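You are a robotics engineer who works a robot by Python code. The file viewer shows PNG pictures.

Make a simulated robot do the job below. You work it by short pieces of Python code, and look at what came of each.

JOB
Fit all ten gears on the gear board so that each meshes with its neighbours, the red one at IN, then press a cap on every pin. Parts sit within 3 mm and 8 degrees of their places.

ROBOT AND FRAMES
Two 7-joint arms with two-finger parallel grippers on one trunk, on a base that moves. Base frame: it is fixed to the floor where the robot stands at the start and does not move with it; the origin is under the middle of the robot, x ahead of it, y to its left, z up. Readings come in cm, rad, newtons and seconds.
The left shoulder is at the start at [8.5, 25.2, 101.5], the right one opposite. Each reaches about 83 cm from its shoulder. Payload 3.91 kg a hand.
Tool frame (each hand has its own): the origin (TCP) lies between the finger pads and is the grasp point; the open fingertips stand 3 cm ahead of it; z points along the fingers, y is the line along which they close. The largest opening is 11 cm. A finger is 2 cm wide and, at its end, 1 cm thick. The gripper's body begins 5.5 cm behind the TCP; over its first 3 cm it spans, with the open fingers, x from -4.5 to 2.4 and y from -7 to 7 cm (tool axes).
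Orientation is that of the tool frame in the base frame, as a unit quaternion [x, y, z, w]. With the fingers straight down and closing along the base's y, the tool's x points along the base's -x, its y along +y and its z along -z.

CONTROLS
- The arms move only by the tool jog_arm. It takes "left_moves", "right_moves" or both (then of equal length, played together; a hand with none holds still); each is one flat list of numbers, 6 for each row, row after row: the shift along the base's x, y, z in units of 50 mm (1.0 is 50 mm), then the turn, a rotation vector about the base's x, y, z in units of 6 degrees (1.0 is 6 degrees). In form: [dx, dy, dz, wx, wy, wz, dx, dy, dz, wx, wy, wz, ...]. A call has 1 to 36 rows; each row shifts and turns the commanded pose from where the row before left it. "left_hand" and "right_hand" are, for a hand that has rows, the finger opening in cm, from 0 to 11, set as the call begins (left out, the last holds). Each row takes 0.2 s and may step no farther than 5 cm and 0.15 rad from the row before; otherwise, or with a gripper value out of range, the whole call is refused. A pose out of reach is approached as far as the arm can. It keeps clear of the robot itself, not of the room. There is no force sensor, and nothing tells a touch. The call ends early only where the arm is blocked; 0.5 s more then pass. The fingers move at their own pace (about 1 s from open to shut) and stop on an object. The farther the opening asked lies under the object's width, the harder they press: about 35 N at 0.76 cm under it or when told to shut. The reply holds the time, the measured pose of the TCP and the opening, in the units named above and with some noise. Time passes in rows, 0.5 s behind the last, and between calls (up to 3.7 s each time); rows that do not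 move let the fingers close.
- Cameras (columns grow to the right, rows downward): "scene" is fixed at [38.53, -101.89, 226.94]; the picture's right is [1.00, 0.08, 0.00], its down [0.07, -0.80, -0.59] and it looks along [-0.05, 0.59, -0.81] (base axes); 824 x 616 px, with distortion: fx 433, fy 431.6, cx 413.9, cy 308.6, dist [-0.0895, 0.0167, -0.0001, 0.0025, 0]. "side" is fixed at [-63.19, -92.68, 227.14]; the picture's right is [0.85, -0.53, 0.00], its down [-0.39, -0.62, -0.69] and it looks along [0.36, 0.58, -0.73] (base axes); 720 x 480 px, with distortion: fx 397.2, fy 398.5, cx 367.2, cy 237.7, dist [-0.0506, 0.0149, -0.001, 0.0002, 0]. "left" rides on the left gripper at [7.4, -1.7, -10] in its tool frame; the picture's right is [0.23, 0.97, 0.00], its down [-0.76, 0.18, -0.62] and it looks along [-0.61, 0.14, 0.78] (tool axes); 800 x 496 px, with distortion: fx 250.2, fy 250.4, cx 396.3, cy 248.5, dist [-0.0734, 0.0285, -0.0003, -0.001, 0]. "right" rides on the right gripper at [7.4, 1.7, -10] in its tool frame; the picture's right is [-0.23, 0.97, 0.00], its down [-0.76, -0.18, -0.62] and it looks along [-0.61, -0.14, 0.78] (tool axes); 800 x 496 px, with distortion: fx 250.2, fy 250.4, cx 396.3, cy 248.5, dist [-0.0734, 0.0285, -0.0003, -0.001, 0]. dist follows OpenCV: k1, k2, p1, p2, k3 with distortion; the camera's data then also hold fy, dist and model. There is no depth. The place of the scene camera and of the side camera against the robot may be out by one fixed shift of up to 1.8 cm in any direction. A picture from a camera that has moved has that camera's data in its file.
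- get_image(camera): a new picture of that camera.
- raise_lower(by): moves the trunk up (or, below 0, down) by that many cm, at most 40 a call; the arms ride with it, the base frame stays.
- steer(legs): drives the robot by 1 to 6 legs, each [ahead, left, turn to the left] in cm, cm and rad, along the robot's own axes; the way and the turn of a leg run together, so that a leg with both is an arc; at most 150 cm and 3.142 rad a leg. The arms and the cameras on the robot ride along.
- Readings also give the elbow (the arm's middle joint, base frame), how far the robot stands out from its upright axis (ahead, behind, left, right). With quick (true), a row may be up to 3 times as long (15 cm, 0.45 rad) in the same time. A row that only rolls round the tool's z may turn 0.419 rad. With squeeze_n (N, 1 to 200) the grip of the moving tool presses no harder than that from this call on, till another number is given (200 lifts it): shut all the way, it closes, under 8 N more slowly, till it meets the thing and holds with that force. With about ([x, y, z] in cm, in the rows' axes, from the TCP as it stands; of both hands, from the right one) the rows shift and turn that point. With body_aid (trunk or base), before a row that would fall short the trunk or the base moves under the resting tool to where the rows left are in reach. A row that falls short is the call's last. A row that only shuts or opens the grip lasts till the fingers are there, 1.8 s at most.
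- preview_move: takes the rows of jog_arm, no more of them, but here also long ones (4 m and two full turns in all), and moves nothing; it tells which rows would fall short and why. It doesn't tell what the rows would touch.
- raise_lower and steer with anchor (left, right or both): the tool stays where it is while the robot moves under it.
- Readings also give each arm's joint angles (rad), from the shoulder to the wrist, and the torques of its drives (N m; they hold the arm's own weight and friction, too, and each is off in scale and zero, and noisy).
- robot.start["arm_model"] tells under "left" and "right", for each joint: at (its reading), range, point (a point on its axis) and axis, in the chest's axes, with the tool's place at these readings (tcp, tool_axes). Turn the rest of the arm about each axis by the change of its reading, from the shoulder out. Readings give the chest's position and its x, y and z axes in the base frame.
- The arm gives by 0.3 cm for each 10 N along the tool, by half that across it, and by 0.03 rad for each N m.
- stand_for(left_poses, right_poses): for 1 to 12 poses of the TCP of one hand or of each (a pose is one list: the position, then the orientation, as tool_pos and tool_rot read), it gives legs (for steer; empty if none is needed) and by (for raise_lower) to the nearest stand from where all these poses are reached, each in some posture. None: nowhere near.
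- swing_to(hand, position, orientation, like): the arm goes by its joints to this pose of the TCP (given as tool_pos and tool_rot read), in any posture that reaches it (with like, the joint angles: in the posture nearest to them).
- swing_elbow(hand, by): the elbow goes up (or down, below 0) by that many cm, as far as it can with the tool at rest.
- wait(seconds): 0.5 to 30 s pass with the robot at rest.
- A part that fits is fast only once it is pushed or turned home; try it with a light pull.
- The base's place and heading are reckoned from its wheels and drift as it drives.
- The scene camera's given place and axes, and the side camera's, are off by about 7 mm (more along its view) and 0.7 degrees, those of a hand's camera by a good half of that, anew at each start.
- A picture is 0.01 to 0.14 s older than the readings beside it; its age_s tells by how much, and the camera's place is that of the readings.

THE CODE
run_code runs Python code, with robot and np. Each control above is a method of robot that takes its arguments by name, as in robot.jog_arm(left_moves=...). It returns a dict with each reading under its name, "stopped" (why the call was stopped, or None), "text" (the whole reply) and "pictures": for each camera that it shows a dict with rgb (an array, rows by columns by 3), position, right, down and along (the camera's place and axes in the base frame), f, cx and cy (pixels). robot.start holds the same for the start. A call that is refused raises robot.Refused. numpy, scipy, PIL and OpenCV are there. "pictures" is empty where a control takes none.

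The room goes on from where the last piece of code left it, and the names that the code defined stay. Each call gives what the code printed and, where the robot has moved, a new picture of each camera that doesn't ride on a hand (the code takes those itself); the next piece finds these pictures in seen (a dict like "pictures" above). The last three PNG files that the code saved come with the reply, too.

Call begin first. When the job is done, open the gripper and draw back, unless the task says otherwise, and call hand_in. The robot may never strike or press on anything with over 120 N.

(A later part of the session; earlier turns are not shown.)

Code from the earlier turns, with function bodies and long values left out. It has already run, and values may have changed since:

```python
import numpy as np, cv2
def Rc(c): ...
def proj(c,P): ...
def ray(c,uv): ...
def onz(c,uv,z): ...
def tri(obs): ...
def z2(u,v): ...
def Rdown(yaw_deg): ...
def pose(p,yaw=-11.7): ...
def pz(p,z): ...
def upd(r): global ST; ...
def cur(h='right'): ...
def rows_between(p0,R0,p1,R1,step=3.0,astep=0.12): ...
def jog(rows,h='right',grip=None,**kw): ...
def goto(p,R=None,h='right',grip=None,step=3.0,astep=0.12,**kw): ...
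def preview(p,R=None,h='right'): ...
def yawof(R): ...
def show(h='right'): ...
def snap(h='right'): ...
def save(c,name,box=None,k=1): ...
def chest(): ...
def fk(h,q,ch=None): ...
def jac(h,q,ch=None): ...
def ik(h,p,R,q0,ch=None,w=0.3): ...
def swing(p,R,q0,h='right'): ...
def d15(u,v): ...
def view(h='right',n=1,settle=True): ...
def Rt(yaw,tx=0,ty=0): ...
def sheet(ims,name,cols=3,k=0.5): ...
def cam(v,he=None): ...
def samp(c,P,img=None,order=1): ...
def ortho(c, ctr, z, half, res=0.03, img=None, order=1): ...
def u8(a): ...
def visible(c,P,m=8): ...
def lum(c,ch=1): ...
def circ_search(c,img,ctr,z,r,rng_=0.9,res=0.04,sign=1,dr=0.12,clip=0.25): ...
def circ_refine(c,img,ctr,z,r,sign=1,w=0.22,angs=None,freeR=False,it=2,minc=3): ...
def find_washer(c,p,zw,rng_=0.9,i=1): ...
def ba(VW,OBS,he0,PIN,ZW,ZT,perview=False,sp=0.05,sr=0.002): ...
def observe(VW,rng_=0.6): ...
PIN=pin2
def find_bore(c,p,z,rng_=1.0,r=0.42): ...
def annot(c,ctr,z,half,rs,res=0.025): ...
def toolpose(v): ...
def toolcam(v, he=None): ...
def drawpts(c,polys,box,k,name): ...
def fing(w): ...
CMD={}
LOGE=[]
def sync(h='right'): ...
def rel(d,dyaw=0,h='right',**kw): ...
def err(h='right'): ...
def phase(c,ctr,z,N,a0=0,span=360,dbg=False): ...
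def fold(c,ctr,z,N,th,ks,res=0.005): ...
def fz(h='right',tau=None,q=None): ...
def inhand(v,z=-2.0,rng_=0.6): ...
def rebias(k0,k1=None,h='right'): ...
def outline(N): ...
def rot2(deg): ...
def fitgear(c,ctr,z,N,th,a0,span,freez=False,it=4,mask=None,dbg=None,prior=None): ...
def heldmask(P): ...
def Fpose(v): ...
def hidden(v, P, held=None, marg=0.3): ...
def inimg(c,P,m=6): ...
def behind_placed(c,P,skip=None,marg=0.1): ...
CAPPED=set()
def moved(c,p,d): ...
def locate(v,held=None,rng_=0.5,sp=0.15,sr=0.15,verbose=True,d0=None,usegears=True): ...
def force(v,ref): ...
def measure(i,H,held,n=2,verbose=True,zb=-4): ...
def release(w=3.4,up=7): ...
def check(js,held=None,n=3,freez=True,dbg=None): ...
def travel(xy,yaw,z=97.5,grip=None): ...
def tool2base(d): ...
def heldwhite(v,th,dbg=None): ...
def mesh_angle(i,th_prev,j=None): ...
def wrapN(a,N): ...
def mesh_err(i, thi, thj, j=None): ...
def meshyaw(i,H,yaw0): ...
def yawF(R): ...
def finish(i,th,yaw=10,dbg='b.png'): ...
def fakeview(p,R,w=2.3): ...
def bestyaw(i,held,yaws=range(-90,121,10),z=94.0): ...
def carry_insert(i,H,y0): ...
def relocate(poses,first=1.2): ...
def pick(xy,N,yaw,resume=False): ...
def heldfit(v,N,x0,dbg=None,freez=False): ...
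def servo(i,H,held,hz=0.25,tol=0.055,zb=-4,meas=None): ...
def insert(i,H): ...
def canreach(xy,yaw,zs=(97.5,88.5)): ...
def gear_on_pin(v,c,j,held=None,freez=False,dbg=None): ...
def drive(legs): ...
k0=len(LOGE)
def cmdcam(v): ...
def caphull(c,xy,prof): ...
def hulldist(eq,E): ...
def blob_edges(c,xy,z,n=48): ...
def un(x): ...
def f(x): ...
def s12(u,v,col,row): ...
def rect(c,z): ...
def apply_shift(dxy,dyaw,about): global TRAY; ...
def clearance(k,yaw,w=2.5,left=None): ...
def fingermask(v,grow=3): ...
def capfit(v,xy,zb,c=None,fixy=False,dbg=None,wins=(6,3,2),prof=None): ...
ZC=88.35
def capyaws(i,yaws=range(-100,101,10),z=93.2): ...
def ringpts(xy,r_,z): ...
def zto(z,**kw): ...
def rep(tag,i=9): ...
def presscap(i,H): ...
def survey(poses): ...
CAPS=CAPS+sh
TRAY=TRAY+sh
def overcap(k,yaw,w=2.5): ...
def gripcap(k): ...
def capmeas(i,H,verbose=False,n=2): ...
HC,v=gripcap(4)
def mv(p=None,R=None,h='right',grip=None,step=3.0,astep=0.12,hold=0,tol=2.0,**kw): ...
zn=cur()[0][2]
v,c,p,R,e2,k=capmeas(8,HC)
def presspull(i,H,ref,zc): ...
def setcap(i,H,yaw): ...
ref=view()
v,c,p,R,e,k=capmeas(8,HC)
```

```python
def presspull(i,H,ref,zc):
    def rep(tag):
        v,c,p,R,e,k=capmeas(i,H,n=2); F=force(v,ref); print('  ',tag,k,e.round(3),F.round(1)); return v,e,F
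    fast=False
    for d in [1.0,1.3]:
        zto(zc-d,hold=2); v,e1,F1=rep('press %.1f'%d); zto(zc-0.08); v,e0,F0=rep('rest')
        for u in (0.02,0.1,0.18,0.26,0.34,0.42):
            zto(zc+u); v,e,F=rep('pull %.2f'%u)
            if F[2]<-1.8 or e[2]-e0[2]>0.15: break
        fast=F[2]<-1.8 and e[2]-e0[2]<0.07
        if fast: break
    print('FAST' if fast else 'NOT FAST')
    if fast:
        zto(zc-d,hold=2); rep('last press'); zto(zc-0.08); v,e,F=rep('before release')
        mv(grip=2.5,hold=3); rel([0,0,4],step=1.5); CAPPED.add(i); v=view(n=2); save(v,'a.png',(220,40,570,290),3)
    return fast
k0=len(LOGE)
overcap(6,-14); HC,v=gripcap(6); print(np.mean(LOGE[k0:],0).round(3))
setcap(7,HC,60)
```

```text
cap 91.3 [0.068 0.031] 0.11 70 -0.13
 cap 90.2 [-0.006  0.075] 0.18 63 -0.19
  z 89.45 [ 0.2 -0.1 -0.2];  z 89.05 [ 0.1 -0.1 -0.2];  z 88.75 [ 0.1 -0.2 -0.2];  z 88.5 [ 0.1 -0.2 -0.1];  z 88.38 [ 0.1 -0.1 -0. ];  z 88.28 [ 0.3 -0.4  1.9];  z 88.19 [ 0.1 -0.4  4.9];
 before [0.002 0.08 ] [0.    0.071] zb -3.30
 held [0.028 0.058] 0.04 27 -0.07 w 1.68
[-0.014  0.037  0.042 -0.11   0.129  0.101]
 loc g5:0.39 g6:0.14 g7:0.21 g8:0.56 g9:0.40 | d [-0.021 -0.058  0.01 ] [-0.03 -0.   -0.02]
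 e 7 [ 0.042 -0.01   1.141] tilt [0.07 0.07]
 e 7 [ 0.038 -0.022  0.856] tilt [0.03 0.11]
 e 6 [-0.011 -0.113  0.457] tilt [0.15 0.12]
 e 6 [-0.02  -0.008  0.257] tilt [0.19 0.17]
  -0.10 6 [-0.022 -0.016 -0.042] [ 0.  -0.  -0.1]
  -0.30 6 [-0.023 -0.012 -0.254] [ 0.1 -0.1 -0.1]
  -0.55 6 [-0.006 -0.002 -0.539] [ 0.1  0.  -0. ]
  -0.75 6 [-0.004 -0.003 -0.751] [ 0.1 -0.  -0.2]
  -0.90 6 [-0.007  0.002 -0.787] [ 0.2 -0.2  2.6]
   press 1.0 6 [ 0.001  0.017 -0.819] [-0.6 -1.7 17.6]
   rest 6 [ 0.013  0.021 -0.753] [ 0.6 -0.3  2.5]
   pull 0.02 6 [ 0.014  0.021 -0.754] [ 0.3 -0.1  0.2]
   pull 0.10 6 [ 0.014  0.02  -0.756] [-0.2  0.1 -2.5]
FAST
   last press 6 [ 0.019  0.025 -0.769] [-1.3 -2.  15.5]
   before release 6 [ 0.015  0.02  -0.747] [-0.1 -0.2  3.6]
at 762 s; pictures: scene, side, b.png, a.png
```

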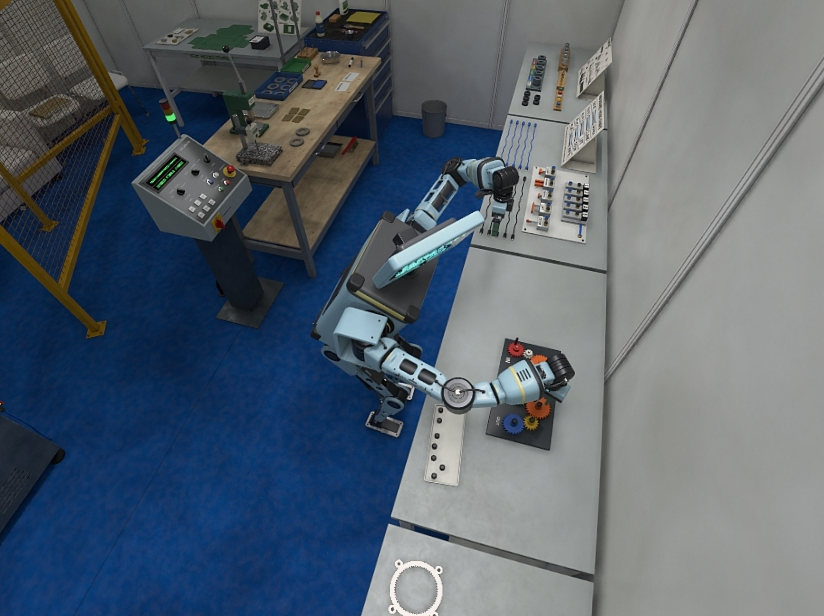

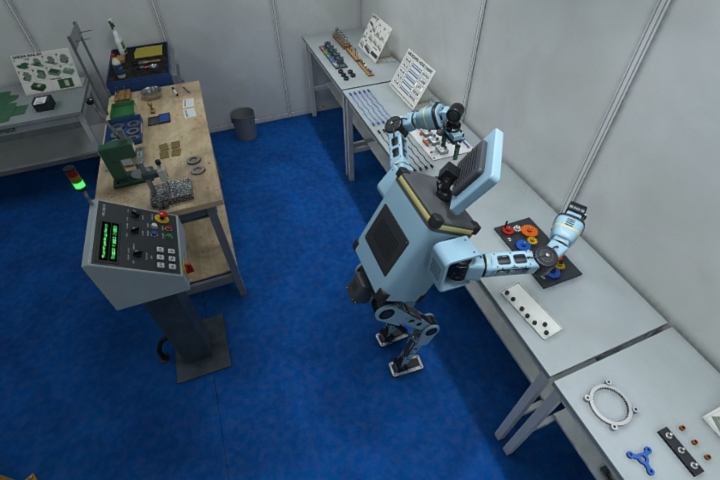

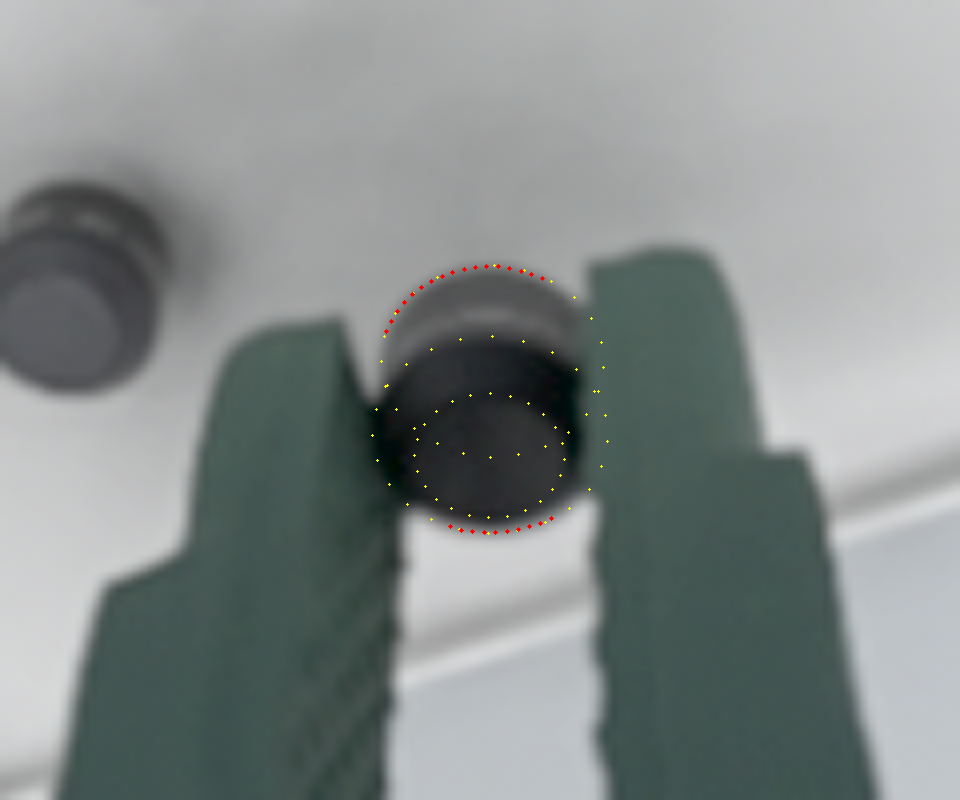

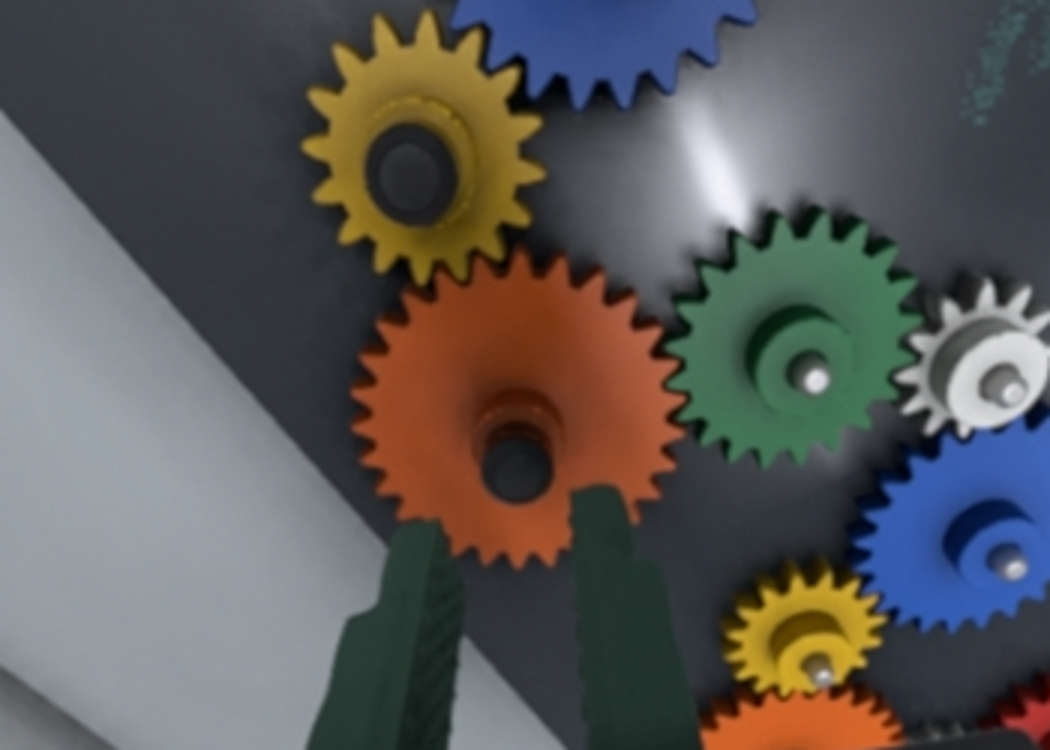

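```python
def docap(k,ky,i,iy):
    print('== cap',k,'clearance %.2f'%clearance(k,ky),'-> pin',i)
    t=canreach(CAPS[k],ky,(97.5,88))
    if 'every row' not in t: raise RuntimeError(t)
    overcap(k,ky); H,v=gripcap(k); globals()['HC']=H
    zto(97.5); t=canreach(PIN[i],iy,(97.5,91))
    if 'every row' not in t: raise RuntimeError(t)
    if not setcap(i,H,iy): raise RuntimeError('not fast')
docap(8,8,6,0)
docap(2,-4,5,-20)
```

```text
== cap 8 clearance 0.92 -> pin 6
 cap 91.3 [0.012 0.064] 0.11 70 -0.16
 cap 90.2 [0.115 0.06 ] 0.09 62 -0.13
 cap 90.0 [ 0.01  -0.029] 0.12 63 -0.09
  z 89.45 [ 0.1 -0.1 -0.3];  z 89.05 [ 0.1 -0.1 -0.2];  z 88.75 [ 0.1 -0.1 -0.2];  z 88.5 [ 0.1 -0.1 -0.1];  z 88.38 [ 0.  -0.1  0.1];  z 88.28 [ 0.2 -0.3  2.4];
 before [-0.009  0.063] [-0.006  0.079] zb -3.30
 held [0.005 0.058] 0.06 27 -0.11 w 1.7
 loc g3:0.25 g4:0.15 g5:0.22 g6:0.11 g9:0.14 | d [ 0.029 -0.002 -0.002] [-0.03  0.    0.04]
 e 7 [-0.019 -0.01   1.025] tilt [-0.01  0.18]
 e 6 [-0.019 -0.003  0.827] tilt [-0.01  0.22]
 e 6 [-0.016 -0.019  0.511] tilt [-0.03  0.17]
 e 6 [-0.02  -0.023  0.209] tilt [0.07 0.18]
  -0.10 6 [-0.027 -0.017 -0.053] [ 0.1  0.  -0. ]
  -0.30 6 [-0.028 -0.021 -0.259] [0.2 0.1 0. ]
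  -0.55 6 [-0.    -0.016 -0.478] [0.7 0.2 0.3]
  -0.75 6 [ 0.004 -0.017 -0.683] [ 0.4 -0.2  0.1]
  -0.90 6 [ 0.004 -0.013 -0.818] [ 0.3 -0.2  2.1]
  -1.02 6 [ 0.005 -0.002 -0.833] [ 0.1 -0.3  4.3]
   press 1.0 6 [ 0.014  0.009 -0.83 ] [-1.2 -1.9 19. ]
   rest 6 [ 0.039 -0.002 -0.763] [ 0.6 -0.5  3.1]
   pull 0.02 6 [ 0.039 -0.002 -0.763] [ 2.6 -0.   0.8]
   pull 0.10 6 [ 0.039 -0.002 -0.764] [ 2.7 -0.   1.1]
   pull 0.18 6 [ 0.039 -0.002 -0.763] [ 2.8  0.1 -0.8]
   pull 0.26 6 [ 0.039 -0.003 -0.763] [ 2.9  0.2 -2.6]
FAST
   last press 6 [ 0.041 -0.    -0.763] [-1.3 -1.8 20.3]
   before release 6 [ 0.038 -0.003 -0.76 ] [ 0.3 -0.1  2.6]
== cap 2 clearance 0.67 -> pin 5
 cap 91.3 [ 0.087 -0.057] 0.09 70 -0.1
 cap 90.2 [-0.01   0.095] 0.12 68 -0.1
  z 89.45 [ 0.2 -0.1 -0.5];  z 89.05 [ 0.2 -0.1 -0.6];  z 88.75 [ 0.2 -0.1 -0.7];  z 88.5 [ 0.2 -0.2 -0.7];  z 88.38 [ 0.2 -0.1  0.2];  z 88.28 [-0.  -0.3  2.3];
 before [-0.098  0.043] [-0.051  0.029] zb -3.26
 held [-0.047  0.058] 0.06 27 -0.12 w 1.66
 loc g0:0.10 g3:0.32 g4:0.27 g5:0.18 | d [ 0.052 -0.013 -0.099] [-0.    0.01 -0.  ]
 e 7 [0.025 0.008 1.171] tilt [0.02 0.1 ]
 e 7 [0.015 0.019 0.823] tilt [0.08 0.16]
 e 7 [-0.021  0.011  0.496] tilt [0.02 0.15]
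 e 6 [-0.017  0.008  0.283] tilt [-0.01  0.08]
  -0.10 6 [-0.024  0.014 -0.081] [-0.  -0.1 -0. ]
  -0.30 6 [-0.006 -0.085 -0.278] [0.2 0.1 0.3]
  -0.55 6 [ 0.009 -0.023 -0.512] [ 0.2 -0.1 -0.2]
  -0.75 6 [ 0.008 -0.023 -0.728] [ 0.2 -0.1 -0.2]
  -0.90 6 [ 0.006 -0.027 -0.82 ] [ 0.1 -0.2  1.4]
  -1.02 6 [ 0.013 -0.01  -0.842] [ 0.1 -0.3  4.2]
   press 1.0 6 [ 0.032 -0.014 -0.855] [-1.4 -1.9 19.8]
   rest 6 [ 0.054 -0.013 -0.799] [2.3 0.3 1.9]
   pull 0.02 6 [ 0.053 -0.013 -0.801] [2.3 0.1 0.7]
   pull 0.10 6 [ 0.053 -0.01  -0.801] [2.3 0.1 0.7]
   pull 0.18 6 [ 0.048 -0.015 -0.8  ] [ 2.5  0.3 -1.1]
   pull 0.26 6 [ 0.053 -0.019 -0.805] [ 0.1  0.3 -5.6]
FAST
   last press 6 [ 0.06  -0.007 -0.797] [-2.  -1.8 18.1]
   before release 6 [ 0.055 -0.004 -0.8  ] [1.8 0.4 4. ]
at 858 s; pictures: scene, side, b.png, a.png
```

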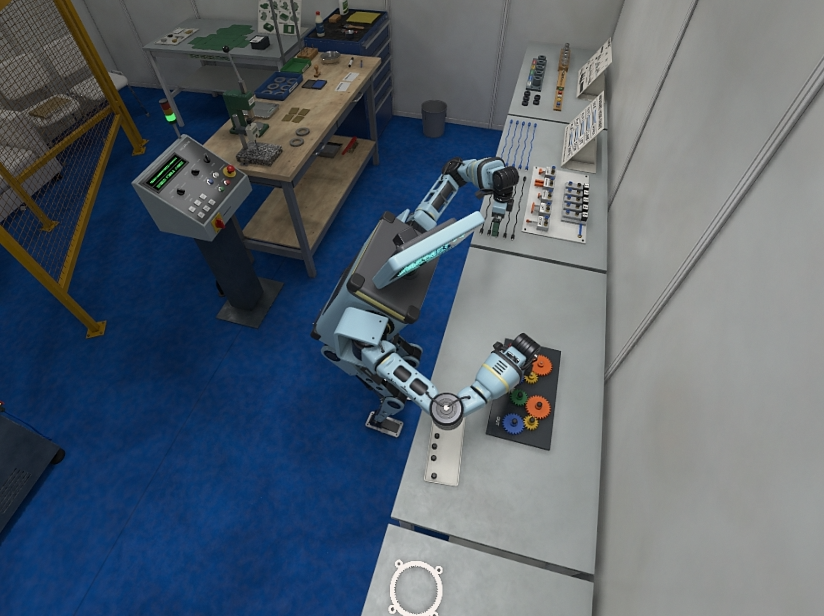

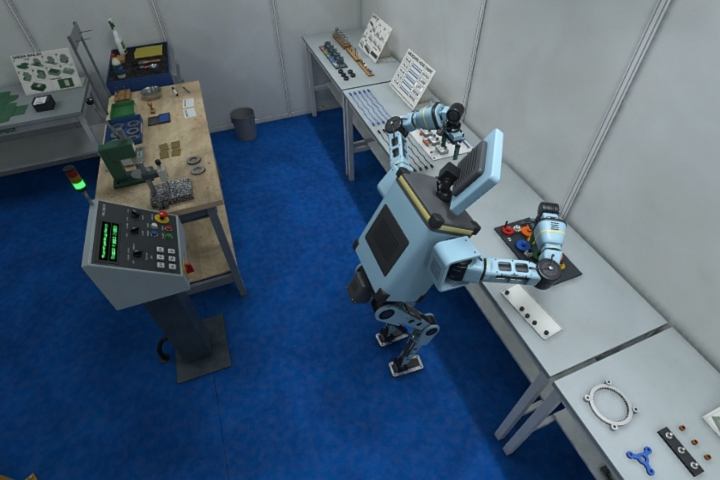

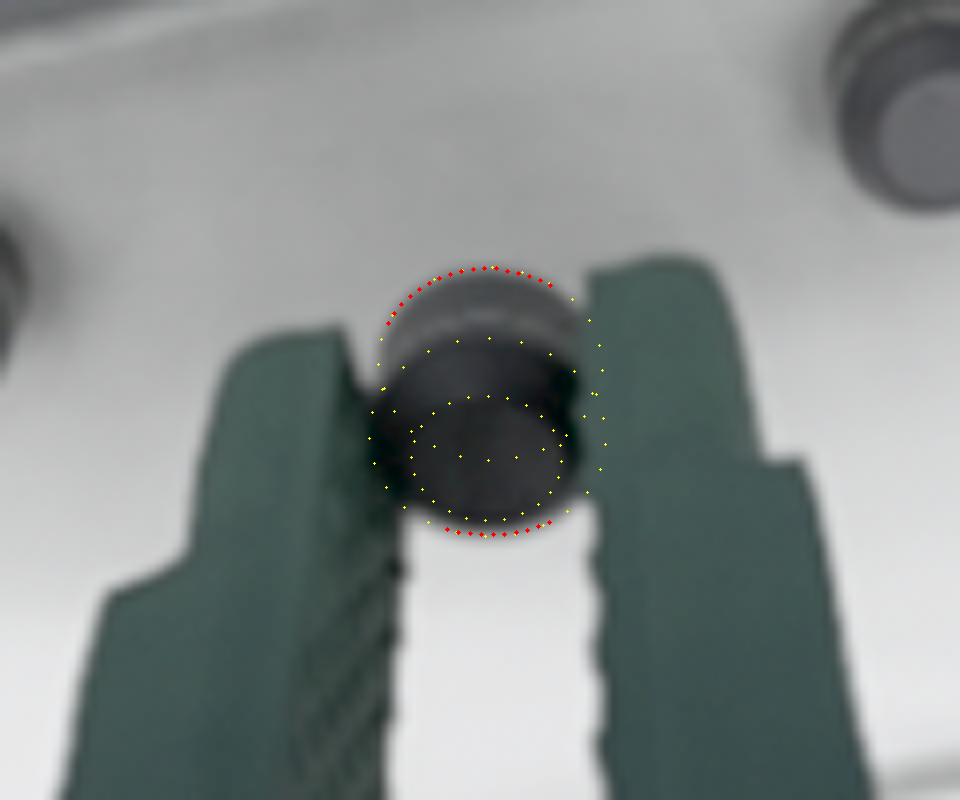

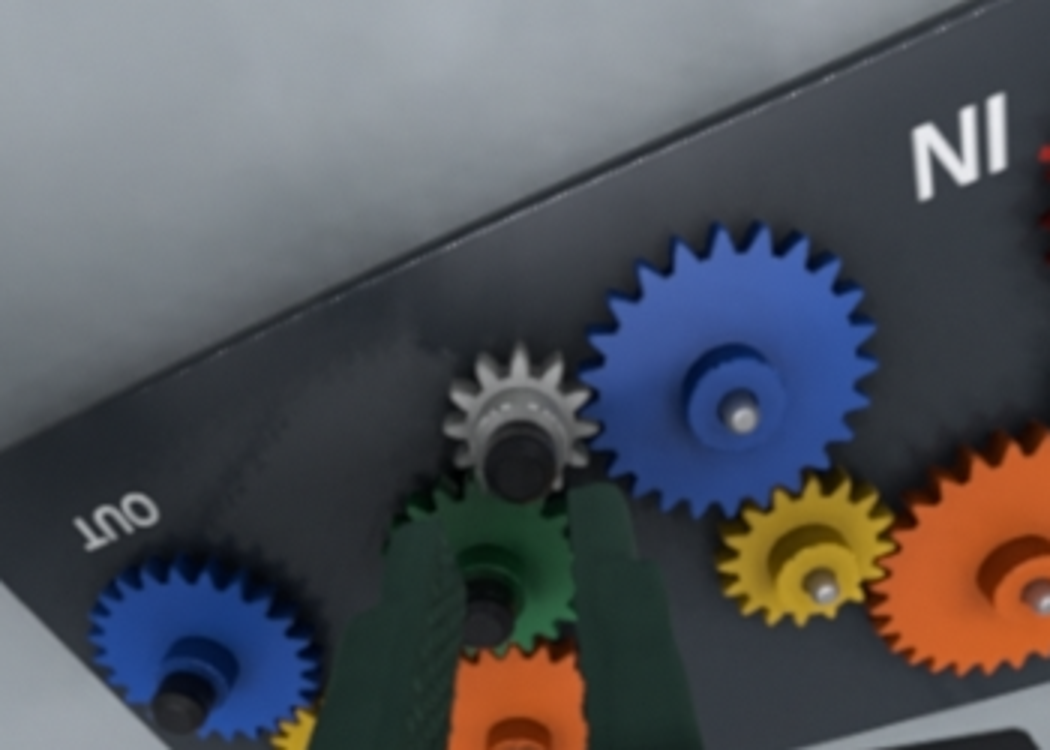

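```python
docap(3,-8,4,25)
docap(5,-4,3,15)
for i,y in [(2,-70),(2,0),(1,-100),(1,80),(0,-85),(0,100)]: print(i,y,canreach(PIN[i],y,(97.5,91)))
```

```text
== cap 3 clearance 0.53 -> pin 4
 cap 91.3 [ 0.088 -0.098] 0.11 70 -0.02
 cap 90.2 [-0.059 -0.027] 0.13 70 -0.13
 cap 90.0 [0.007 0.097] 0.13 66 -0.17
  z 89.45 [ 0.1 -0.1 -0.2];  z 89.05 [ 0.1 -0.2 -0. ];  z 88.75 [ 0.1 -0.2 -0.3];  z 88.5 [ 0.1 -0.2  0. ];  z 88.38 [ 0.1 -0.3  1. ];  z 88.28 [-0.1 -0.4  2.5];
 before [-0.085  0.093] [-0.031  0.14 ] zb -3.26
 held [-0.036  0.058] 0.08 28 -0.05 w 1.71
 loc g0:0.17 g4:0.14 g5:0.06 g6:0.14 | d [ 0.062 -0.056 -0.03 ] [ 0.01 -0.01 -0.04]
 e 6 [ 0.081 -0.034  1.055] tilt [-0.05  0.44]
 e 6 [ 0.007 -0.046  0.795] tilt [-0.09  0.37]
 e 6 [ 0.007 -0.041  0.489] tilt [-0.12  0.38]
 e 6 [0.003 0.071 0.278] tilt [-0.1   0.42]
 e 6 [0.058 0.046 1.048] tilt [-0.1   0.43]
 e 6 [0.055 0.052 0.849] tilt [-0.06  0.43]
 e 6 [-0.037  0.028  0.55 ] tilt [0.04 0.41]
 e 6 [-0.04   0.032  0.241] tilt [-0.1   0.37]
  -0.10 6 [-0.047  0.043 -0.139] [ 0.1 -0.1 -0. ]
  -0.30 6 [-0.003  0.    -0.323] [ 0.9 -0.1  1.4]
  -0.55 7 [ 0.018  0.011 -0.553] [1.1 0.1 0.3]
  -0.75 7 [ 0.032  0.016 -0.763] [ 0.5 -0.2  0.2]
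  -0.90 7 [ 0.042  0.024 -0.857] [ 0.2 -0.3  1.7]
  -1.02 6 [ 0.024  0.033 -0.875] [ 1.8 -0.3  4.4]
   press 1.0 6 [ 0.039  0.028 -0.875] [ 0.9 -1.9 20.1]
   rest 7 [ 0.073  0.028 -0.812] [0.4 0.9 3.3]
   pull 0.02 6 [ 0.073  0.028 -0.81 ] [2.2 1.5 2.6]
   pull 0.10 6 [ 0.071  0.026 -0.809] [2.3 1.7 0.8]
   pull 0.18 6 [ 0.071  0.027 -0.81 ] [ 2.4  1.8 -1.1]
   pull 0.26 7 [ 0.072  0.028 -0.812] [ 2.7  0.4 -2.9]
FAST
   last press 6 [ 0.072  0.029 -0.811] [ 0.4 -1.6 21.5]
   before release 6 [ 0.068  0.026 -0.808] [2.2 0.3 2.3]
== cap 5 clearance 0.48 -> pin 3
 cap 91.3 [ 0.078 -0.08 ] 0.11 70 0.01
 cap 90.2 [-0.039 -0.024] 0.11 54 -0.1
 cap 90.0 [-0.065 -0.014] 0.15 54 -0.13
  z 89.45 [ 0.1 -0.1 -0.6];  z 89.05 [ 0.1 -0.2 -0.5];  z 88.75 [ 0.2 -0.1 -0.4];  z 88.5 [ 0.1 -0.2 -0.4];  z 88.38 [ 0.1 -0.2  0.8];  z 88.28 [-0.3 -0.4  4.9];
 before [0.012 0.147] [-0.003  0.131] zb -3.31
 held [0.011 0.058] 0.08 27 -0.14 w 1.67
 loc g0:0.14 g3:0.35 g4:0.27 g5:0.26 g6:0.19 g7:0.33 | d [ 0.073 -0.042 -0.041] [-0.01 -0.01  0.07]
 e 8 [ 0.075 -0.005  1.118] tilt [-0.06  0.01]
 e 8 [-0.021 -0.018  0.805] tilt [-0.    0.05]
 e 8 [-0.022 -0.021  0.5  ] tilt [-0.07  0.05]
 e 7 [-0.025 -0.028  0.3  ] tilt [-0.15 -0.01]
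  -0.10 7 [ 0.078 -0.016 -0.109] [-0. -0.  0.]
  -0.30 7 [ 0.073 -0.025 -0.305] [ 0.  -0.1 -0.1]
  -0.55 7 [ 0.076 -0.019 -0.563] [ 0.  -0.1 -0. ]
  -0.75 7 [ 0.074 -0.015 -0.765] [ 0.1 -0.1 -0.1]
  -0.90 7 [ 0.073 -0.015 -0.837] [ 0.1 -0.3  2.1]
  -1.02 7 [ 0.069 -0.004 -0.851] [ 0.1 -0.4  4.1]
   press 1.0 7 [ 0.074 -0.001 -0.966] [-0.9 -1.4 18.1]
   rest 7 [ 0.052  0.007 -0.792] [-0.1 -0.2  3.8]
   pull 0.02 7 [ 0.052  0.007 -0.792] [ 0.2 -0.2  2.6]
   pull 0.10 7 [ 0.051  0.008 -0.791] [ 0.1 -0.   0.1]
   pull 0.18 7 [ 0.052  0.008 -0.791] [-0.4  0.2 -2.7]
FAST
   last press 7 [ 0.053  0.005 -0.792] [ 0.9 -1.8 17.7]
   before release 7 [ 0.053  0.004 -0.795] [-0.  -0.1  2.3]
2 -70 every row is in reach
2 0 every row is in reach
1 -100 every row is in reach
1 80 every row is in reach
0 -85 every row is in reach
0 100 every row is in reach
at 961 s; pictures: scene, side, b.png, a.png
```

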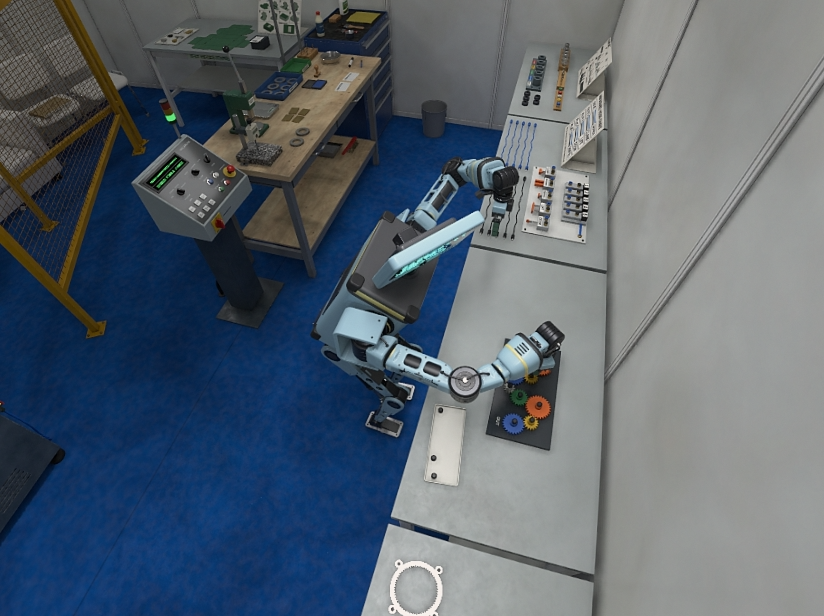

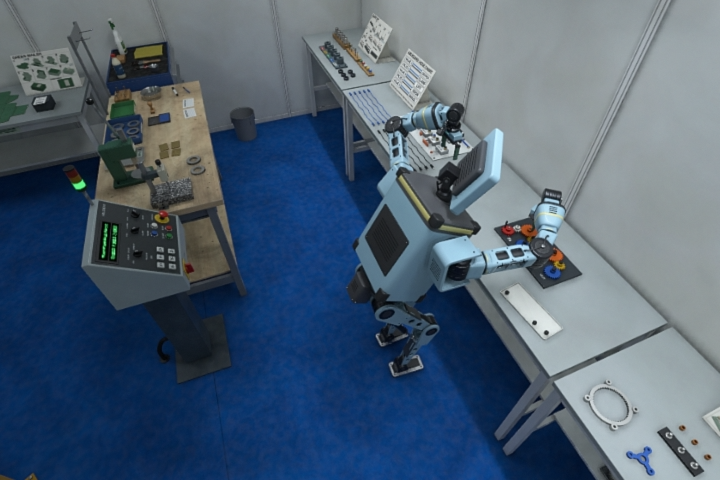

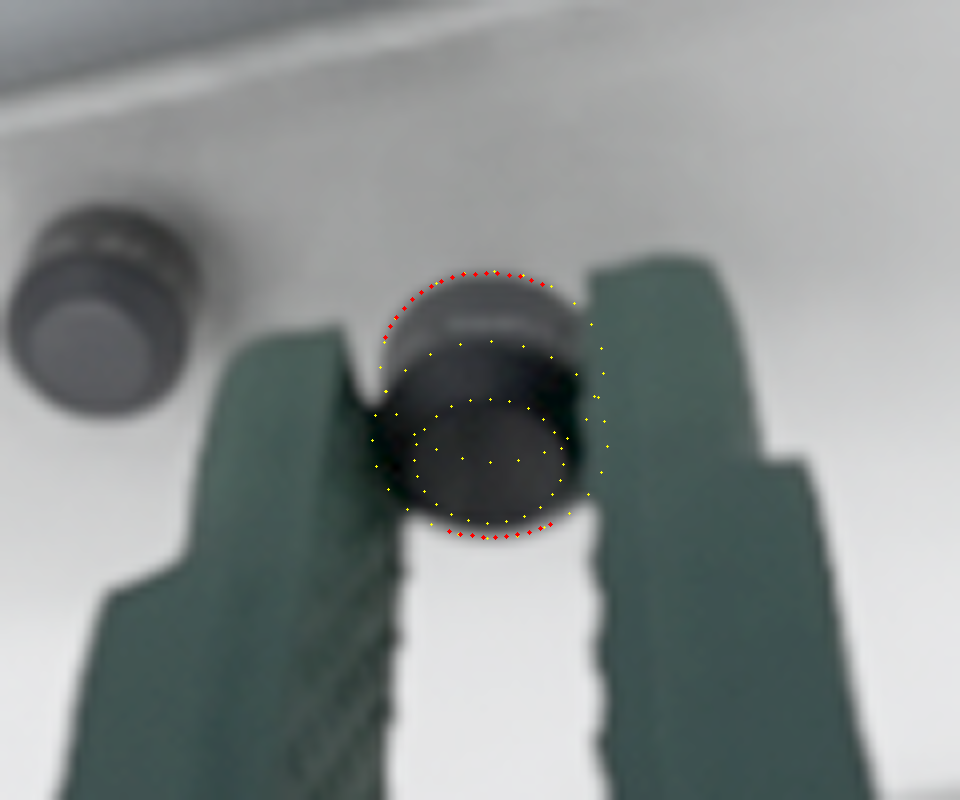

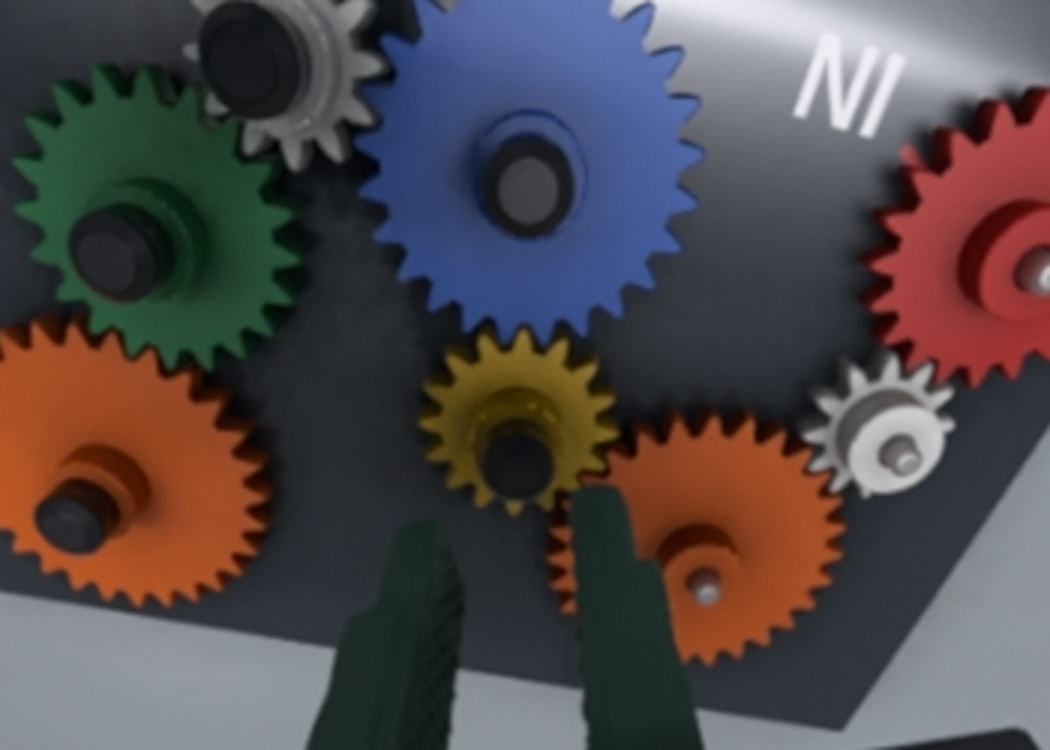

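```python
docap(7,-4,2,-70)
travel([47,-45],-12)
res,v=survey([([46,-42],-12,94.5),([46,-63],-12,94.5)]); v['cmd']=CMD['right']
for k in res: CAPS[k]=np.mean(res[k],0)
O=rect(cmdcam(v),85.9).copy(); cv2.polylines(O,[np.array([((-35-p[1])/0.05,(54-p[0])/0.05) for p in TRAY]).astype(np.int32)],True,(255,0,0),1); save(O,'b.png',k=1.8)
print([(y,round(clearance(9,y,2.3),2)) for y in range(-104,-79,4)])
```

```text
== cap 7 clearance 0.73 -> pin 2
 cap 91.3 [ 0.107 -0.125] 0.08 69 0.06
 cap 90.2 [0.007 0.045] 0.12 60 0.06
  z 89.45 [ 0.1 -0.1 -0.3];  z 89.05 [ 0.  -0.2 -0.2];  z 88.75 [ 0.1 -0.1 -0.2];  z 88.5 [ 0.1 -0.3 -0. ];  z 88.38 [ 0.2 -0.5  2.1];  z 88.28 [-0.2 -0.6  5.5];
 before [-0.101  0.073] [-0.104  0.059] zb -3.30
 held [-0.082  0.058] 0.06 28 -0.13 w 1.67
 loc g0:0.08 g1:0.10 g2:0.10 g4:0.37 | d [ 0.084 -0.068  0.053] [-0.03 -0.    0.04]
 e 4 [0.024 0.07  1.071] tilt [-0.01 -0.16]
 e 4 [-0.04  -0.002  0.795] tilt [ 0.01 -0.21]
 e 4 [-0.033  0.025  0.521] tilt [-0.04 -0.1 ]
 e 4 [-0.034  0.012  0.216] tilt [-0.04 -0.19]
  -0.10 4 [-0.033  0.006 -0.102] [ 0.1  0.  -0.2]
  -0.30 4 [-0.029  0.008 -0.285] [ 0.1 -0.1 -0. ]
  -0.55 4 [-0.029 -0.011 -0.537] [ 0.2 -0.3 -0.1]
  -0.75 4 [-0.036 -0.018 -0.738] [ 0.2 -0.2  0.1]
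  -0.90 4 [-0.032 -0.018 -0.815] [ 0.2 -0.2  1.1]
  -1.02 4 [-0.036 -0.016 -0.826] [ 0.4 -0.4  2.5]
  -1.14 4 [-0.034 -0.014 -0.844] [ 0.4 -0.6  5.7]
   press 1.0 4 [-0.026 -0.015 -0.869] [ 0.5 -1.5 17.7]
   rest 4 [-0.001 -0.026 -0.797] [ 0.6 -0.8  3.2]
   pull 0.02 4 [-0.001 -0.028 -0.8  ] [ 0.4 -0.3  2.6]
   pull 0.10 4 [-0.    -0.026 -0.797] [ 0.3 -0.3  0.2]
   pull 0.18 4 [ 0.003 -0.027 -0.804] [ 0.1 -2.1 -2.5]
FAST
   last press 4 [-0.005 -0.042 -0.808] [ 1.5 -2.4 17.8]
   before release 4 [ 0.    -0.03  -0.792] [ 2.1 -1.1  3. ]
0 [[0.06, -0.1]]
9 [[0.1, -0.06]]
[(-104, 0.35), (-100, 0.39), (-96, 0.45), (-92, 0.46), (-88, 0.4), (-84, 0.34), (-80, 0.21)]
at 1017 s; pictures: scene, side, a.png, b.png
```

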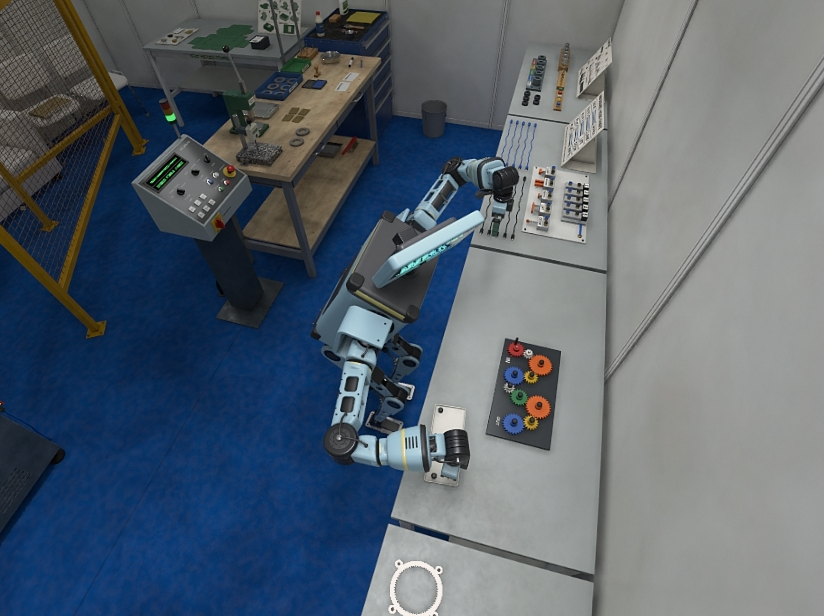

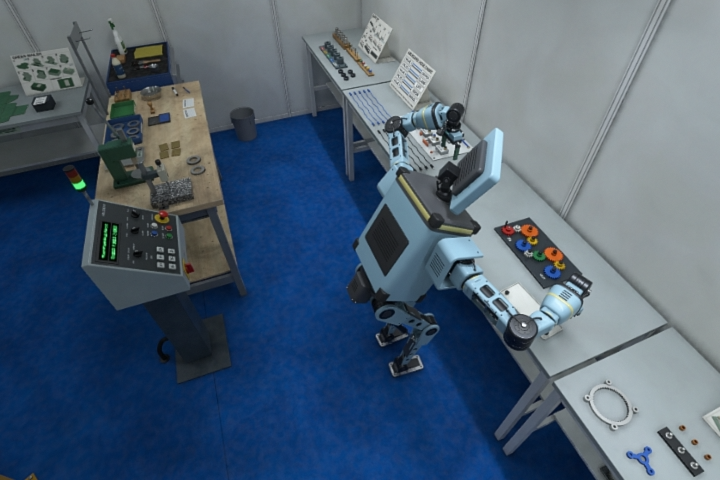

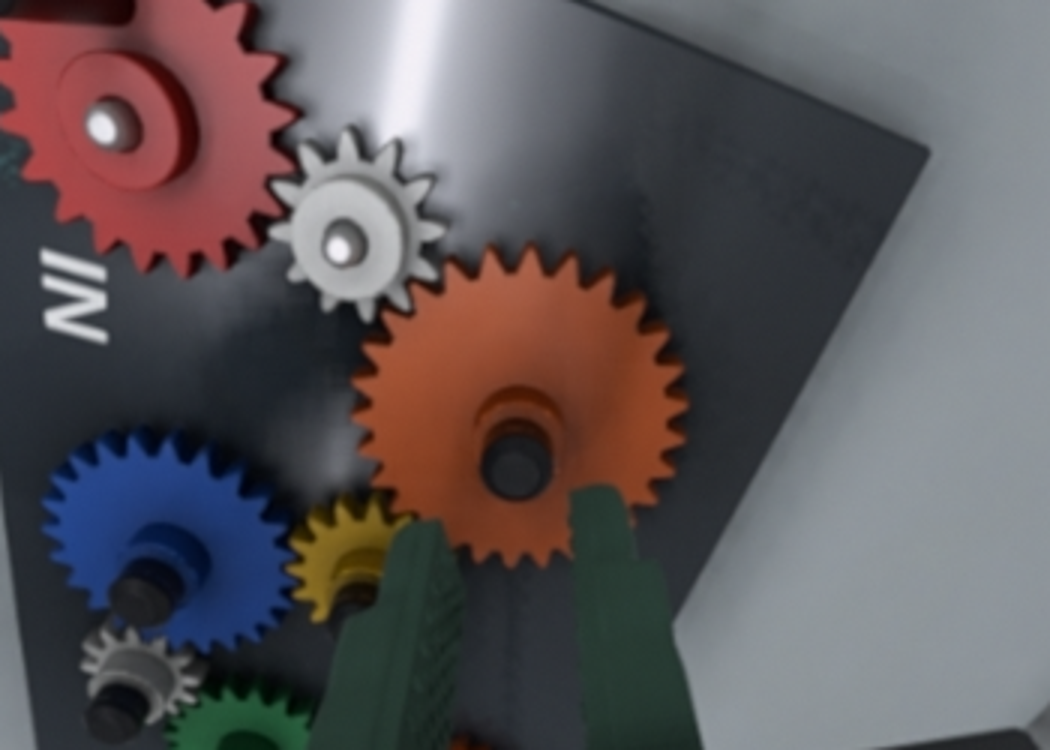

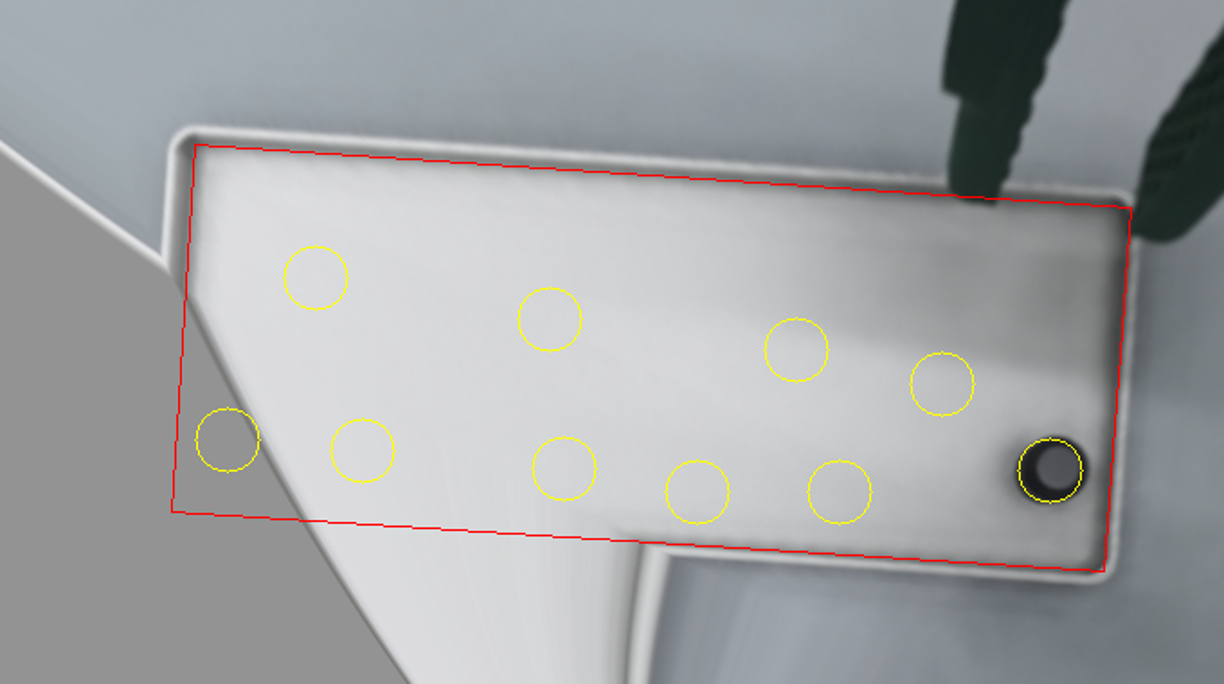

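```python
t=canreach(CAPS[9],-94,(97.5,88)); print(t); assert 'every row' in t
overcap(9,-94,2.3); HC,v=gripcap(9)
zto(97.5); t=canreach(PIN[1],-98,(97.5,91)); print(t); assert 'every row' in t
setcap(1,HC,-98)
```

```text
every row is in reach
 cap 91.3 [ 0.163 -0.074] 0.11 63 0.06
 cap 90.2 [0.054 0.071] 0.12 52 0.1
  z 89.45 [ 0.1 -0.1 -0.2];  z 89.05 [ 0.1 -0.1 -0.1];  z 88.75 [ 0.1 -0.2 -0.1];  z 88.5 [ 0.1 -0.1  0.3];  z 88.38 [ 0.1 -0.1  3. ];
 before [-0.094  0.077] [-0.084  0.069] zb -3.29
 held [-0.062  0.058] 0.08 28 -0.14 w 1.67
every row is in reach
 loc g0:0.14 g1:0.07 g2:0.11 | d [ 0.051 -0.025 -0.047] [-0.01 -0.01 -0.01]
 e 3 [ 0.05  -0.038  1.133] tilt [0.11 0.11]
 e 3 [ 0.039 -0.021  0.792] tilt [0.01 0.08]
 e 3 [-0.06  -0.042  0.463] tilt [0.19 0.11]
 e 3 [ 0.007 -0.023  0.236] tilt [0.1 0.1]
  -0.10 3 [ 0.008 -0.028 -0.164] [-0.  -0.  -0.1]
  -0.30 3 [ 0.017 -0.019 -0.291] [-0.  -0.2  0.1]
  -0.55 3 [ 0.004 -0.044 -0.567] [-0.1 -0.2  0.1]
  -0.75 3 [-0.006 -0.047 -0.782] [ 0.  -0.1 -0. ]
  -0.90 3 [-0.006 -0.052 -0.87 ] [ 0.2 -0.2  1.7]
  -1.02 3 [-0.01  -0.048 -0.886] [ 0.2 -0.3  4. ]
   press 1.0 3 [ 0.003 -0.02  -0.855] [-0.4 -1.6 19.2]
   rest 3 [-0.022 -0.062 -0.818] [-0.2 -0.6  3.4]
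   pull 0.02 3 [-0.025 -0.067 -0.826] [ 0.6 -2.   2.4]
   pull 0.10 3 [-0.027 -0.066 -0.828] [ 0.2 -0.6 -0.2]
   pull 0.18 3 [-0.029 -0.064 -0.826] [-0.2 -0.1 -2.9]
FAST
   last press 3 [-0.009 -0.054 -0.821] [-0.7 -1.8 18.2]
   before release 3 [-0.016 -0.053 -0.822] [ 0.  -0.5  4.2]
at 1065 s; pictures: scene, side, b.png, a.png
```

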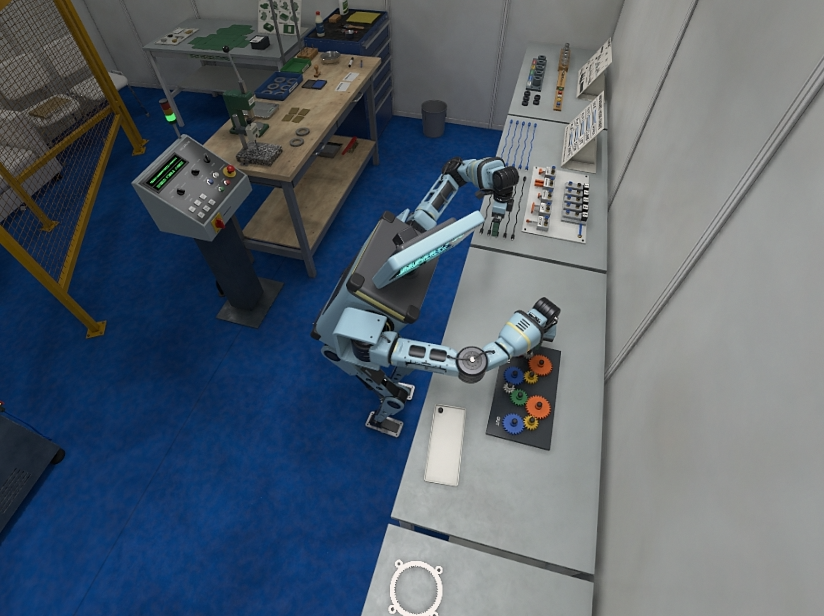

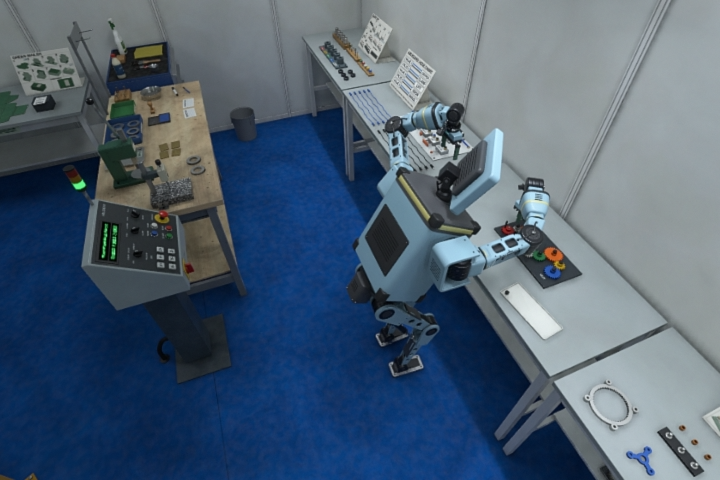

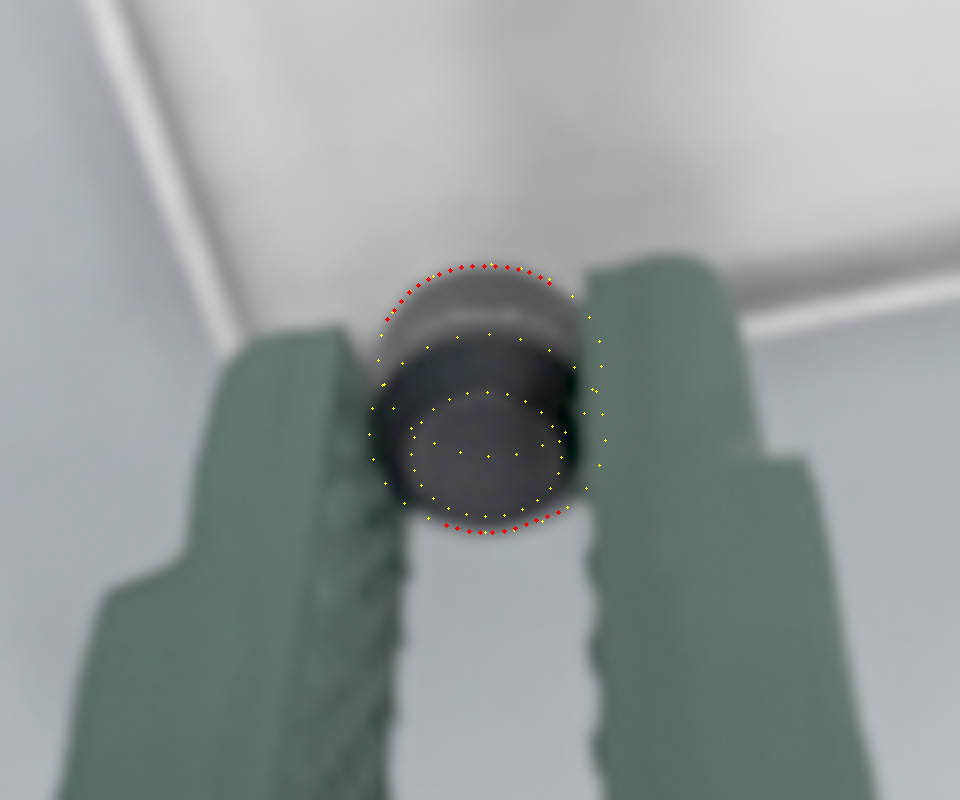

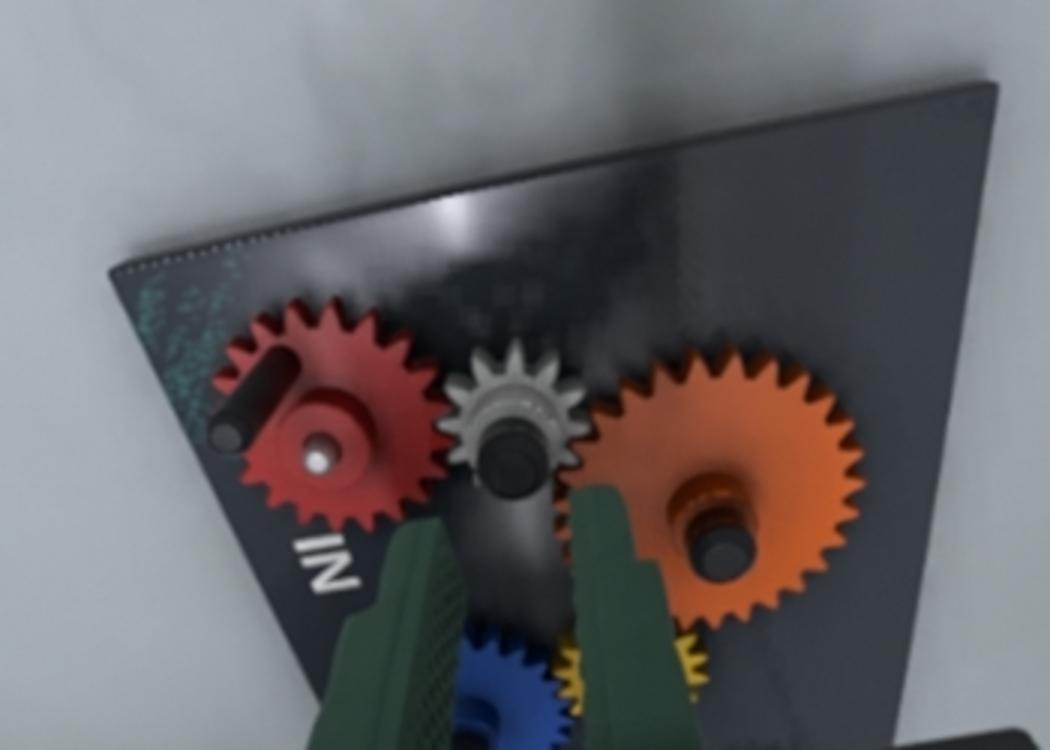

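```python
t=canreach(CAPS[0],-4,(97.5,88.5)); print(t); assert 'every row' in t
overcap(0,-4,2.4)
ref=view()
for z in [89.45,89.25,89.12,89.02,88.92,88.82,88.72]:
    zto(z); v=view(); F=force(v,ref); print(z,F.round(1),end='; ')
    if F[2]>1.5: break
zg=z+F[2]*0.035+0.12; zto(zg); v=view(n=2); print('grip height',zg,capfit(v,[0,0.058],ZC-3-zg,dbg='a.png'))
```

```text
every row is in reach
 cap 91.3 [-0.119  0.006] 0.11 69 0.0
 cap 90.2 [0.085 0.044] 0.13 63 -0.0
 cap 90.0 [-0.029  0.028] 0.14 57 -0.08
89.45 [ 0.2 -0.1 -0.5]; 89.25 [ 0.2 -0.2 -0.5]; 89.12 [ 0.1 -0.1 -0.3]; 89.02 [ 0.4 -0.3  1.8]; grip height 89.2029325085768 (array([0.06720903, 0.05164809]), np.float64(0.24118532890752317), 57, np.float64(-0.06428111469974238))
at 1079 s; pictures: scene, side, b.png, a.png
```

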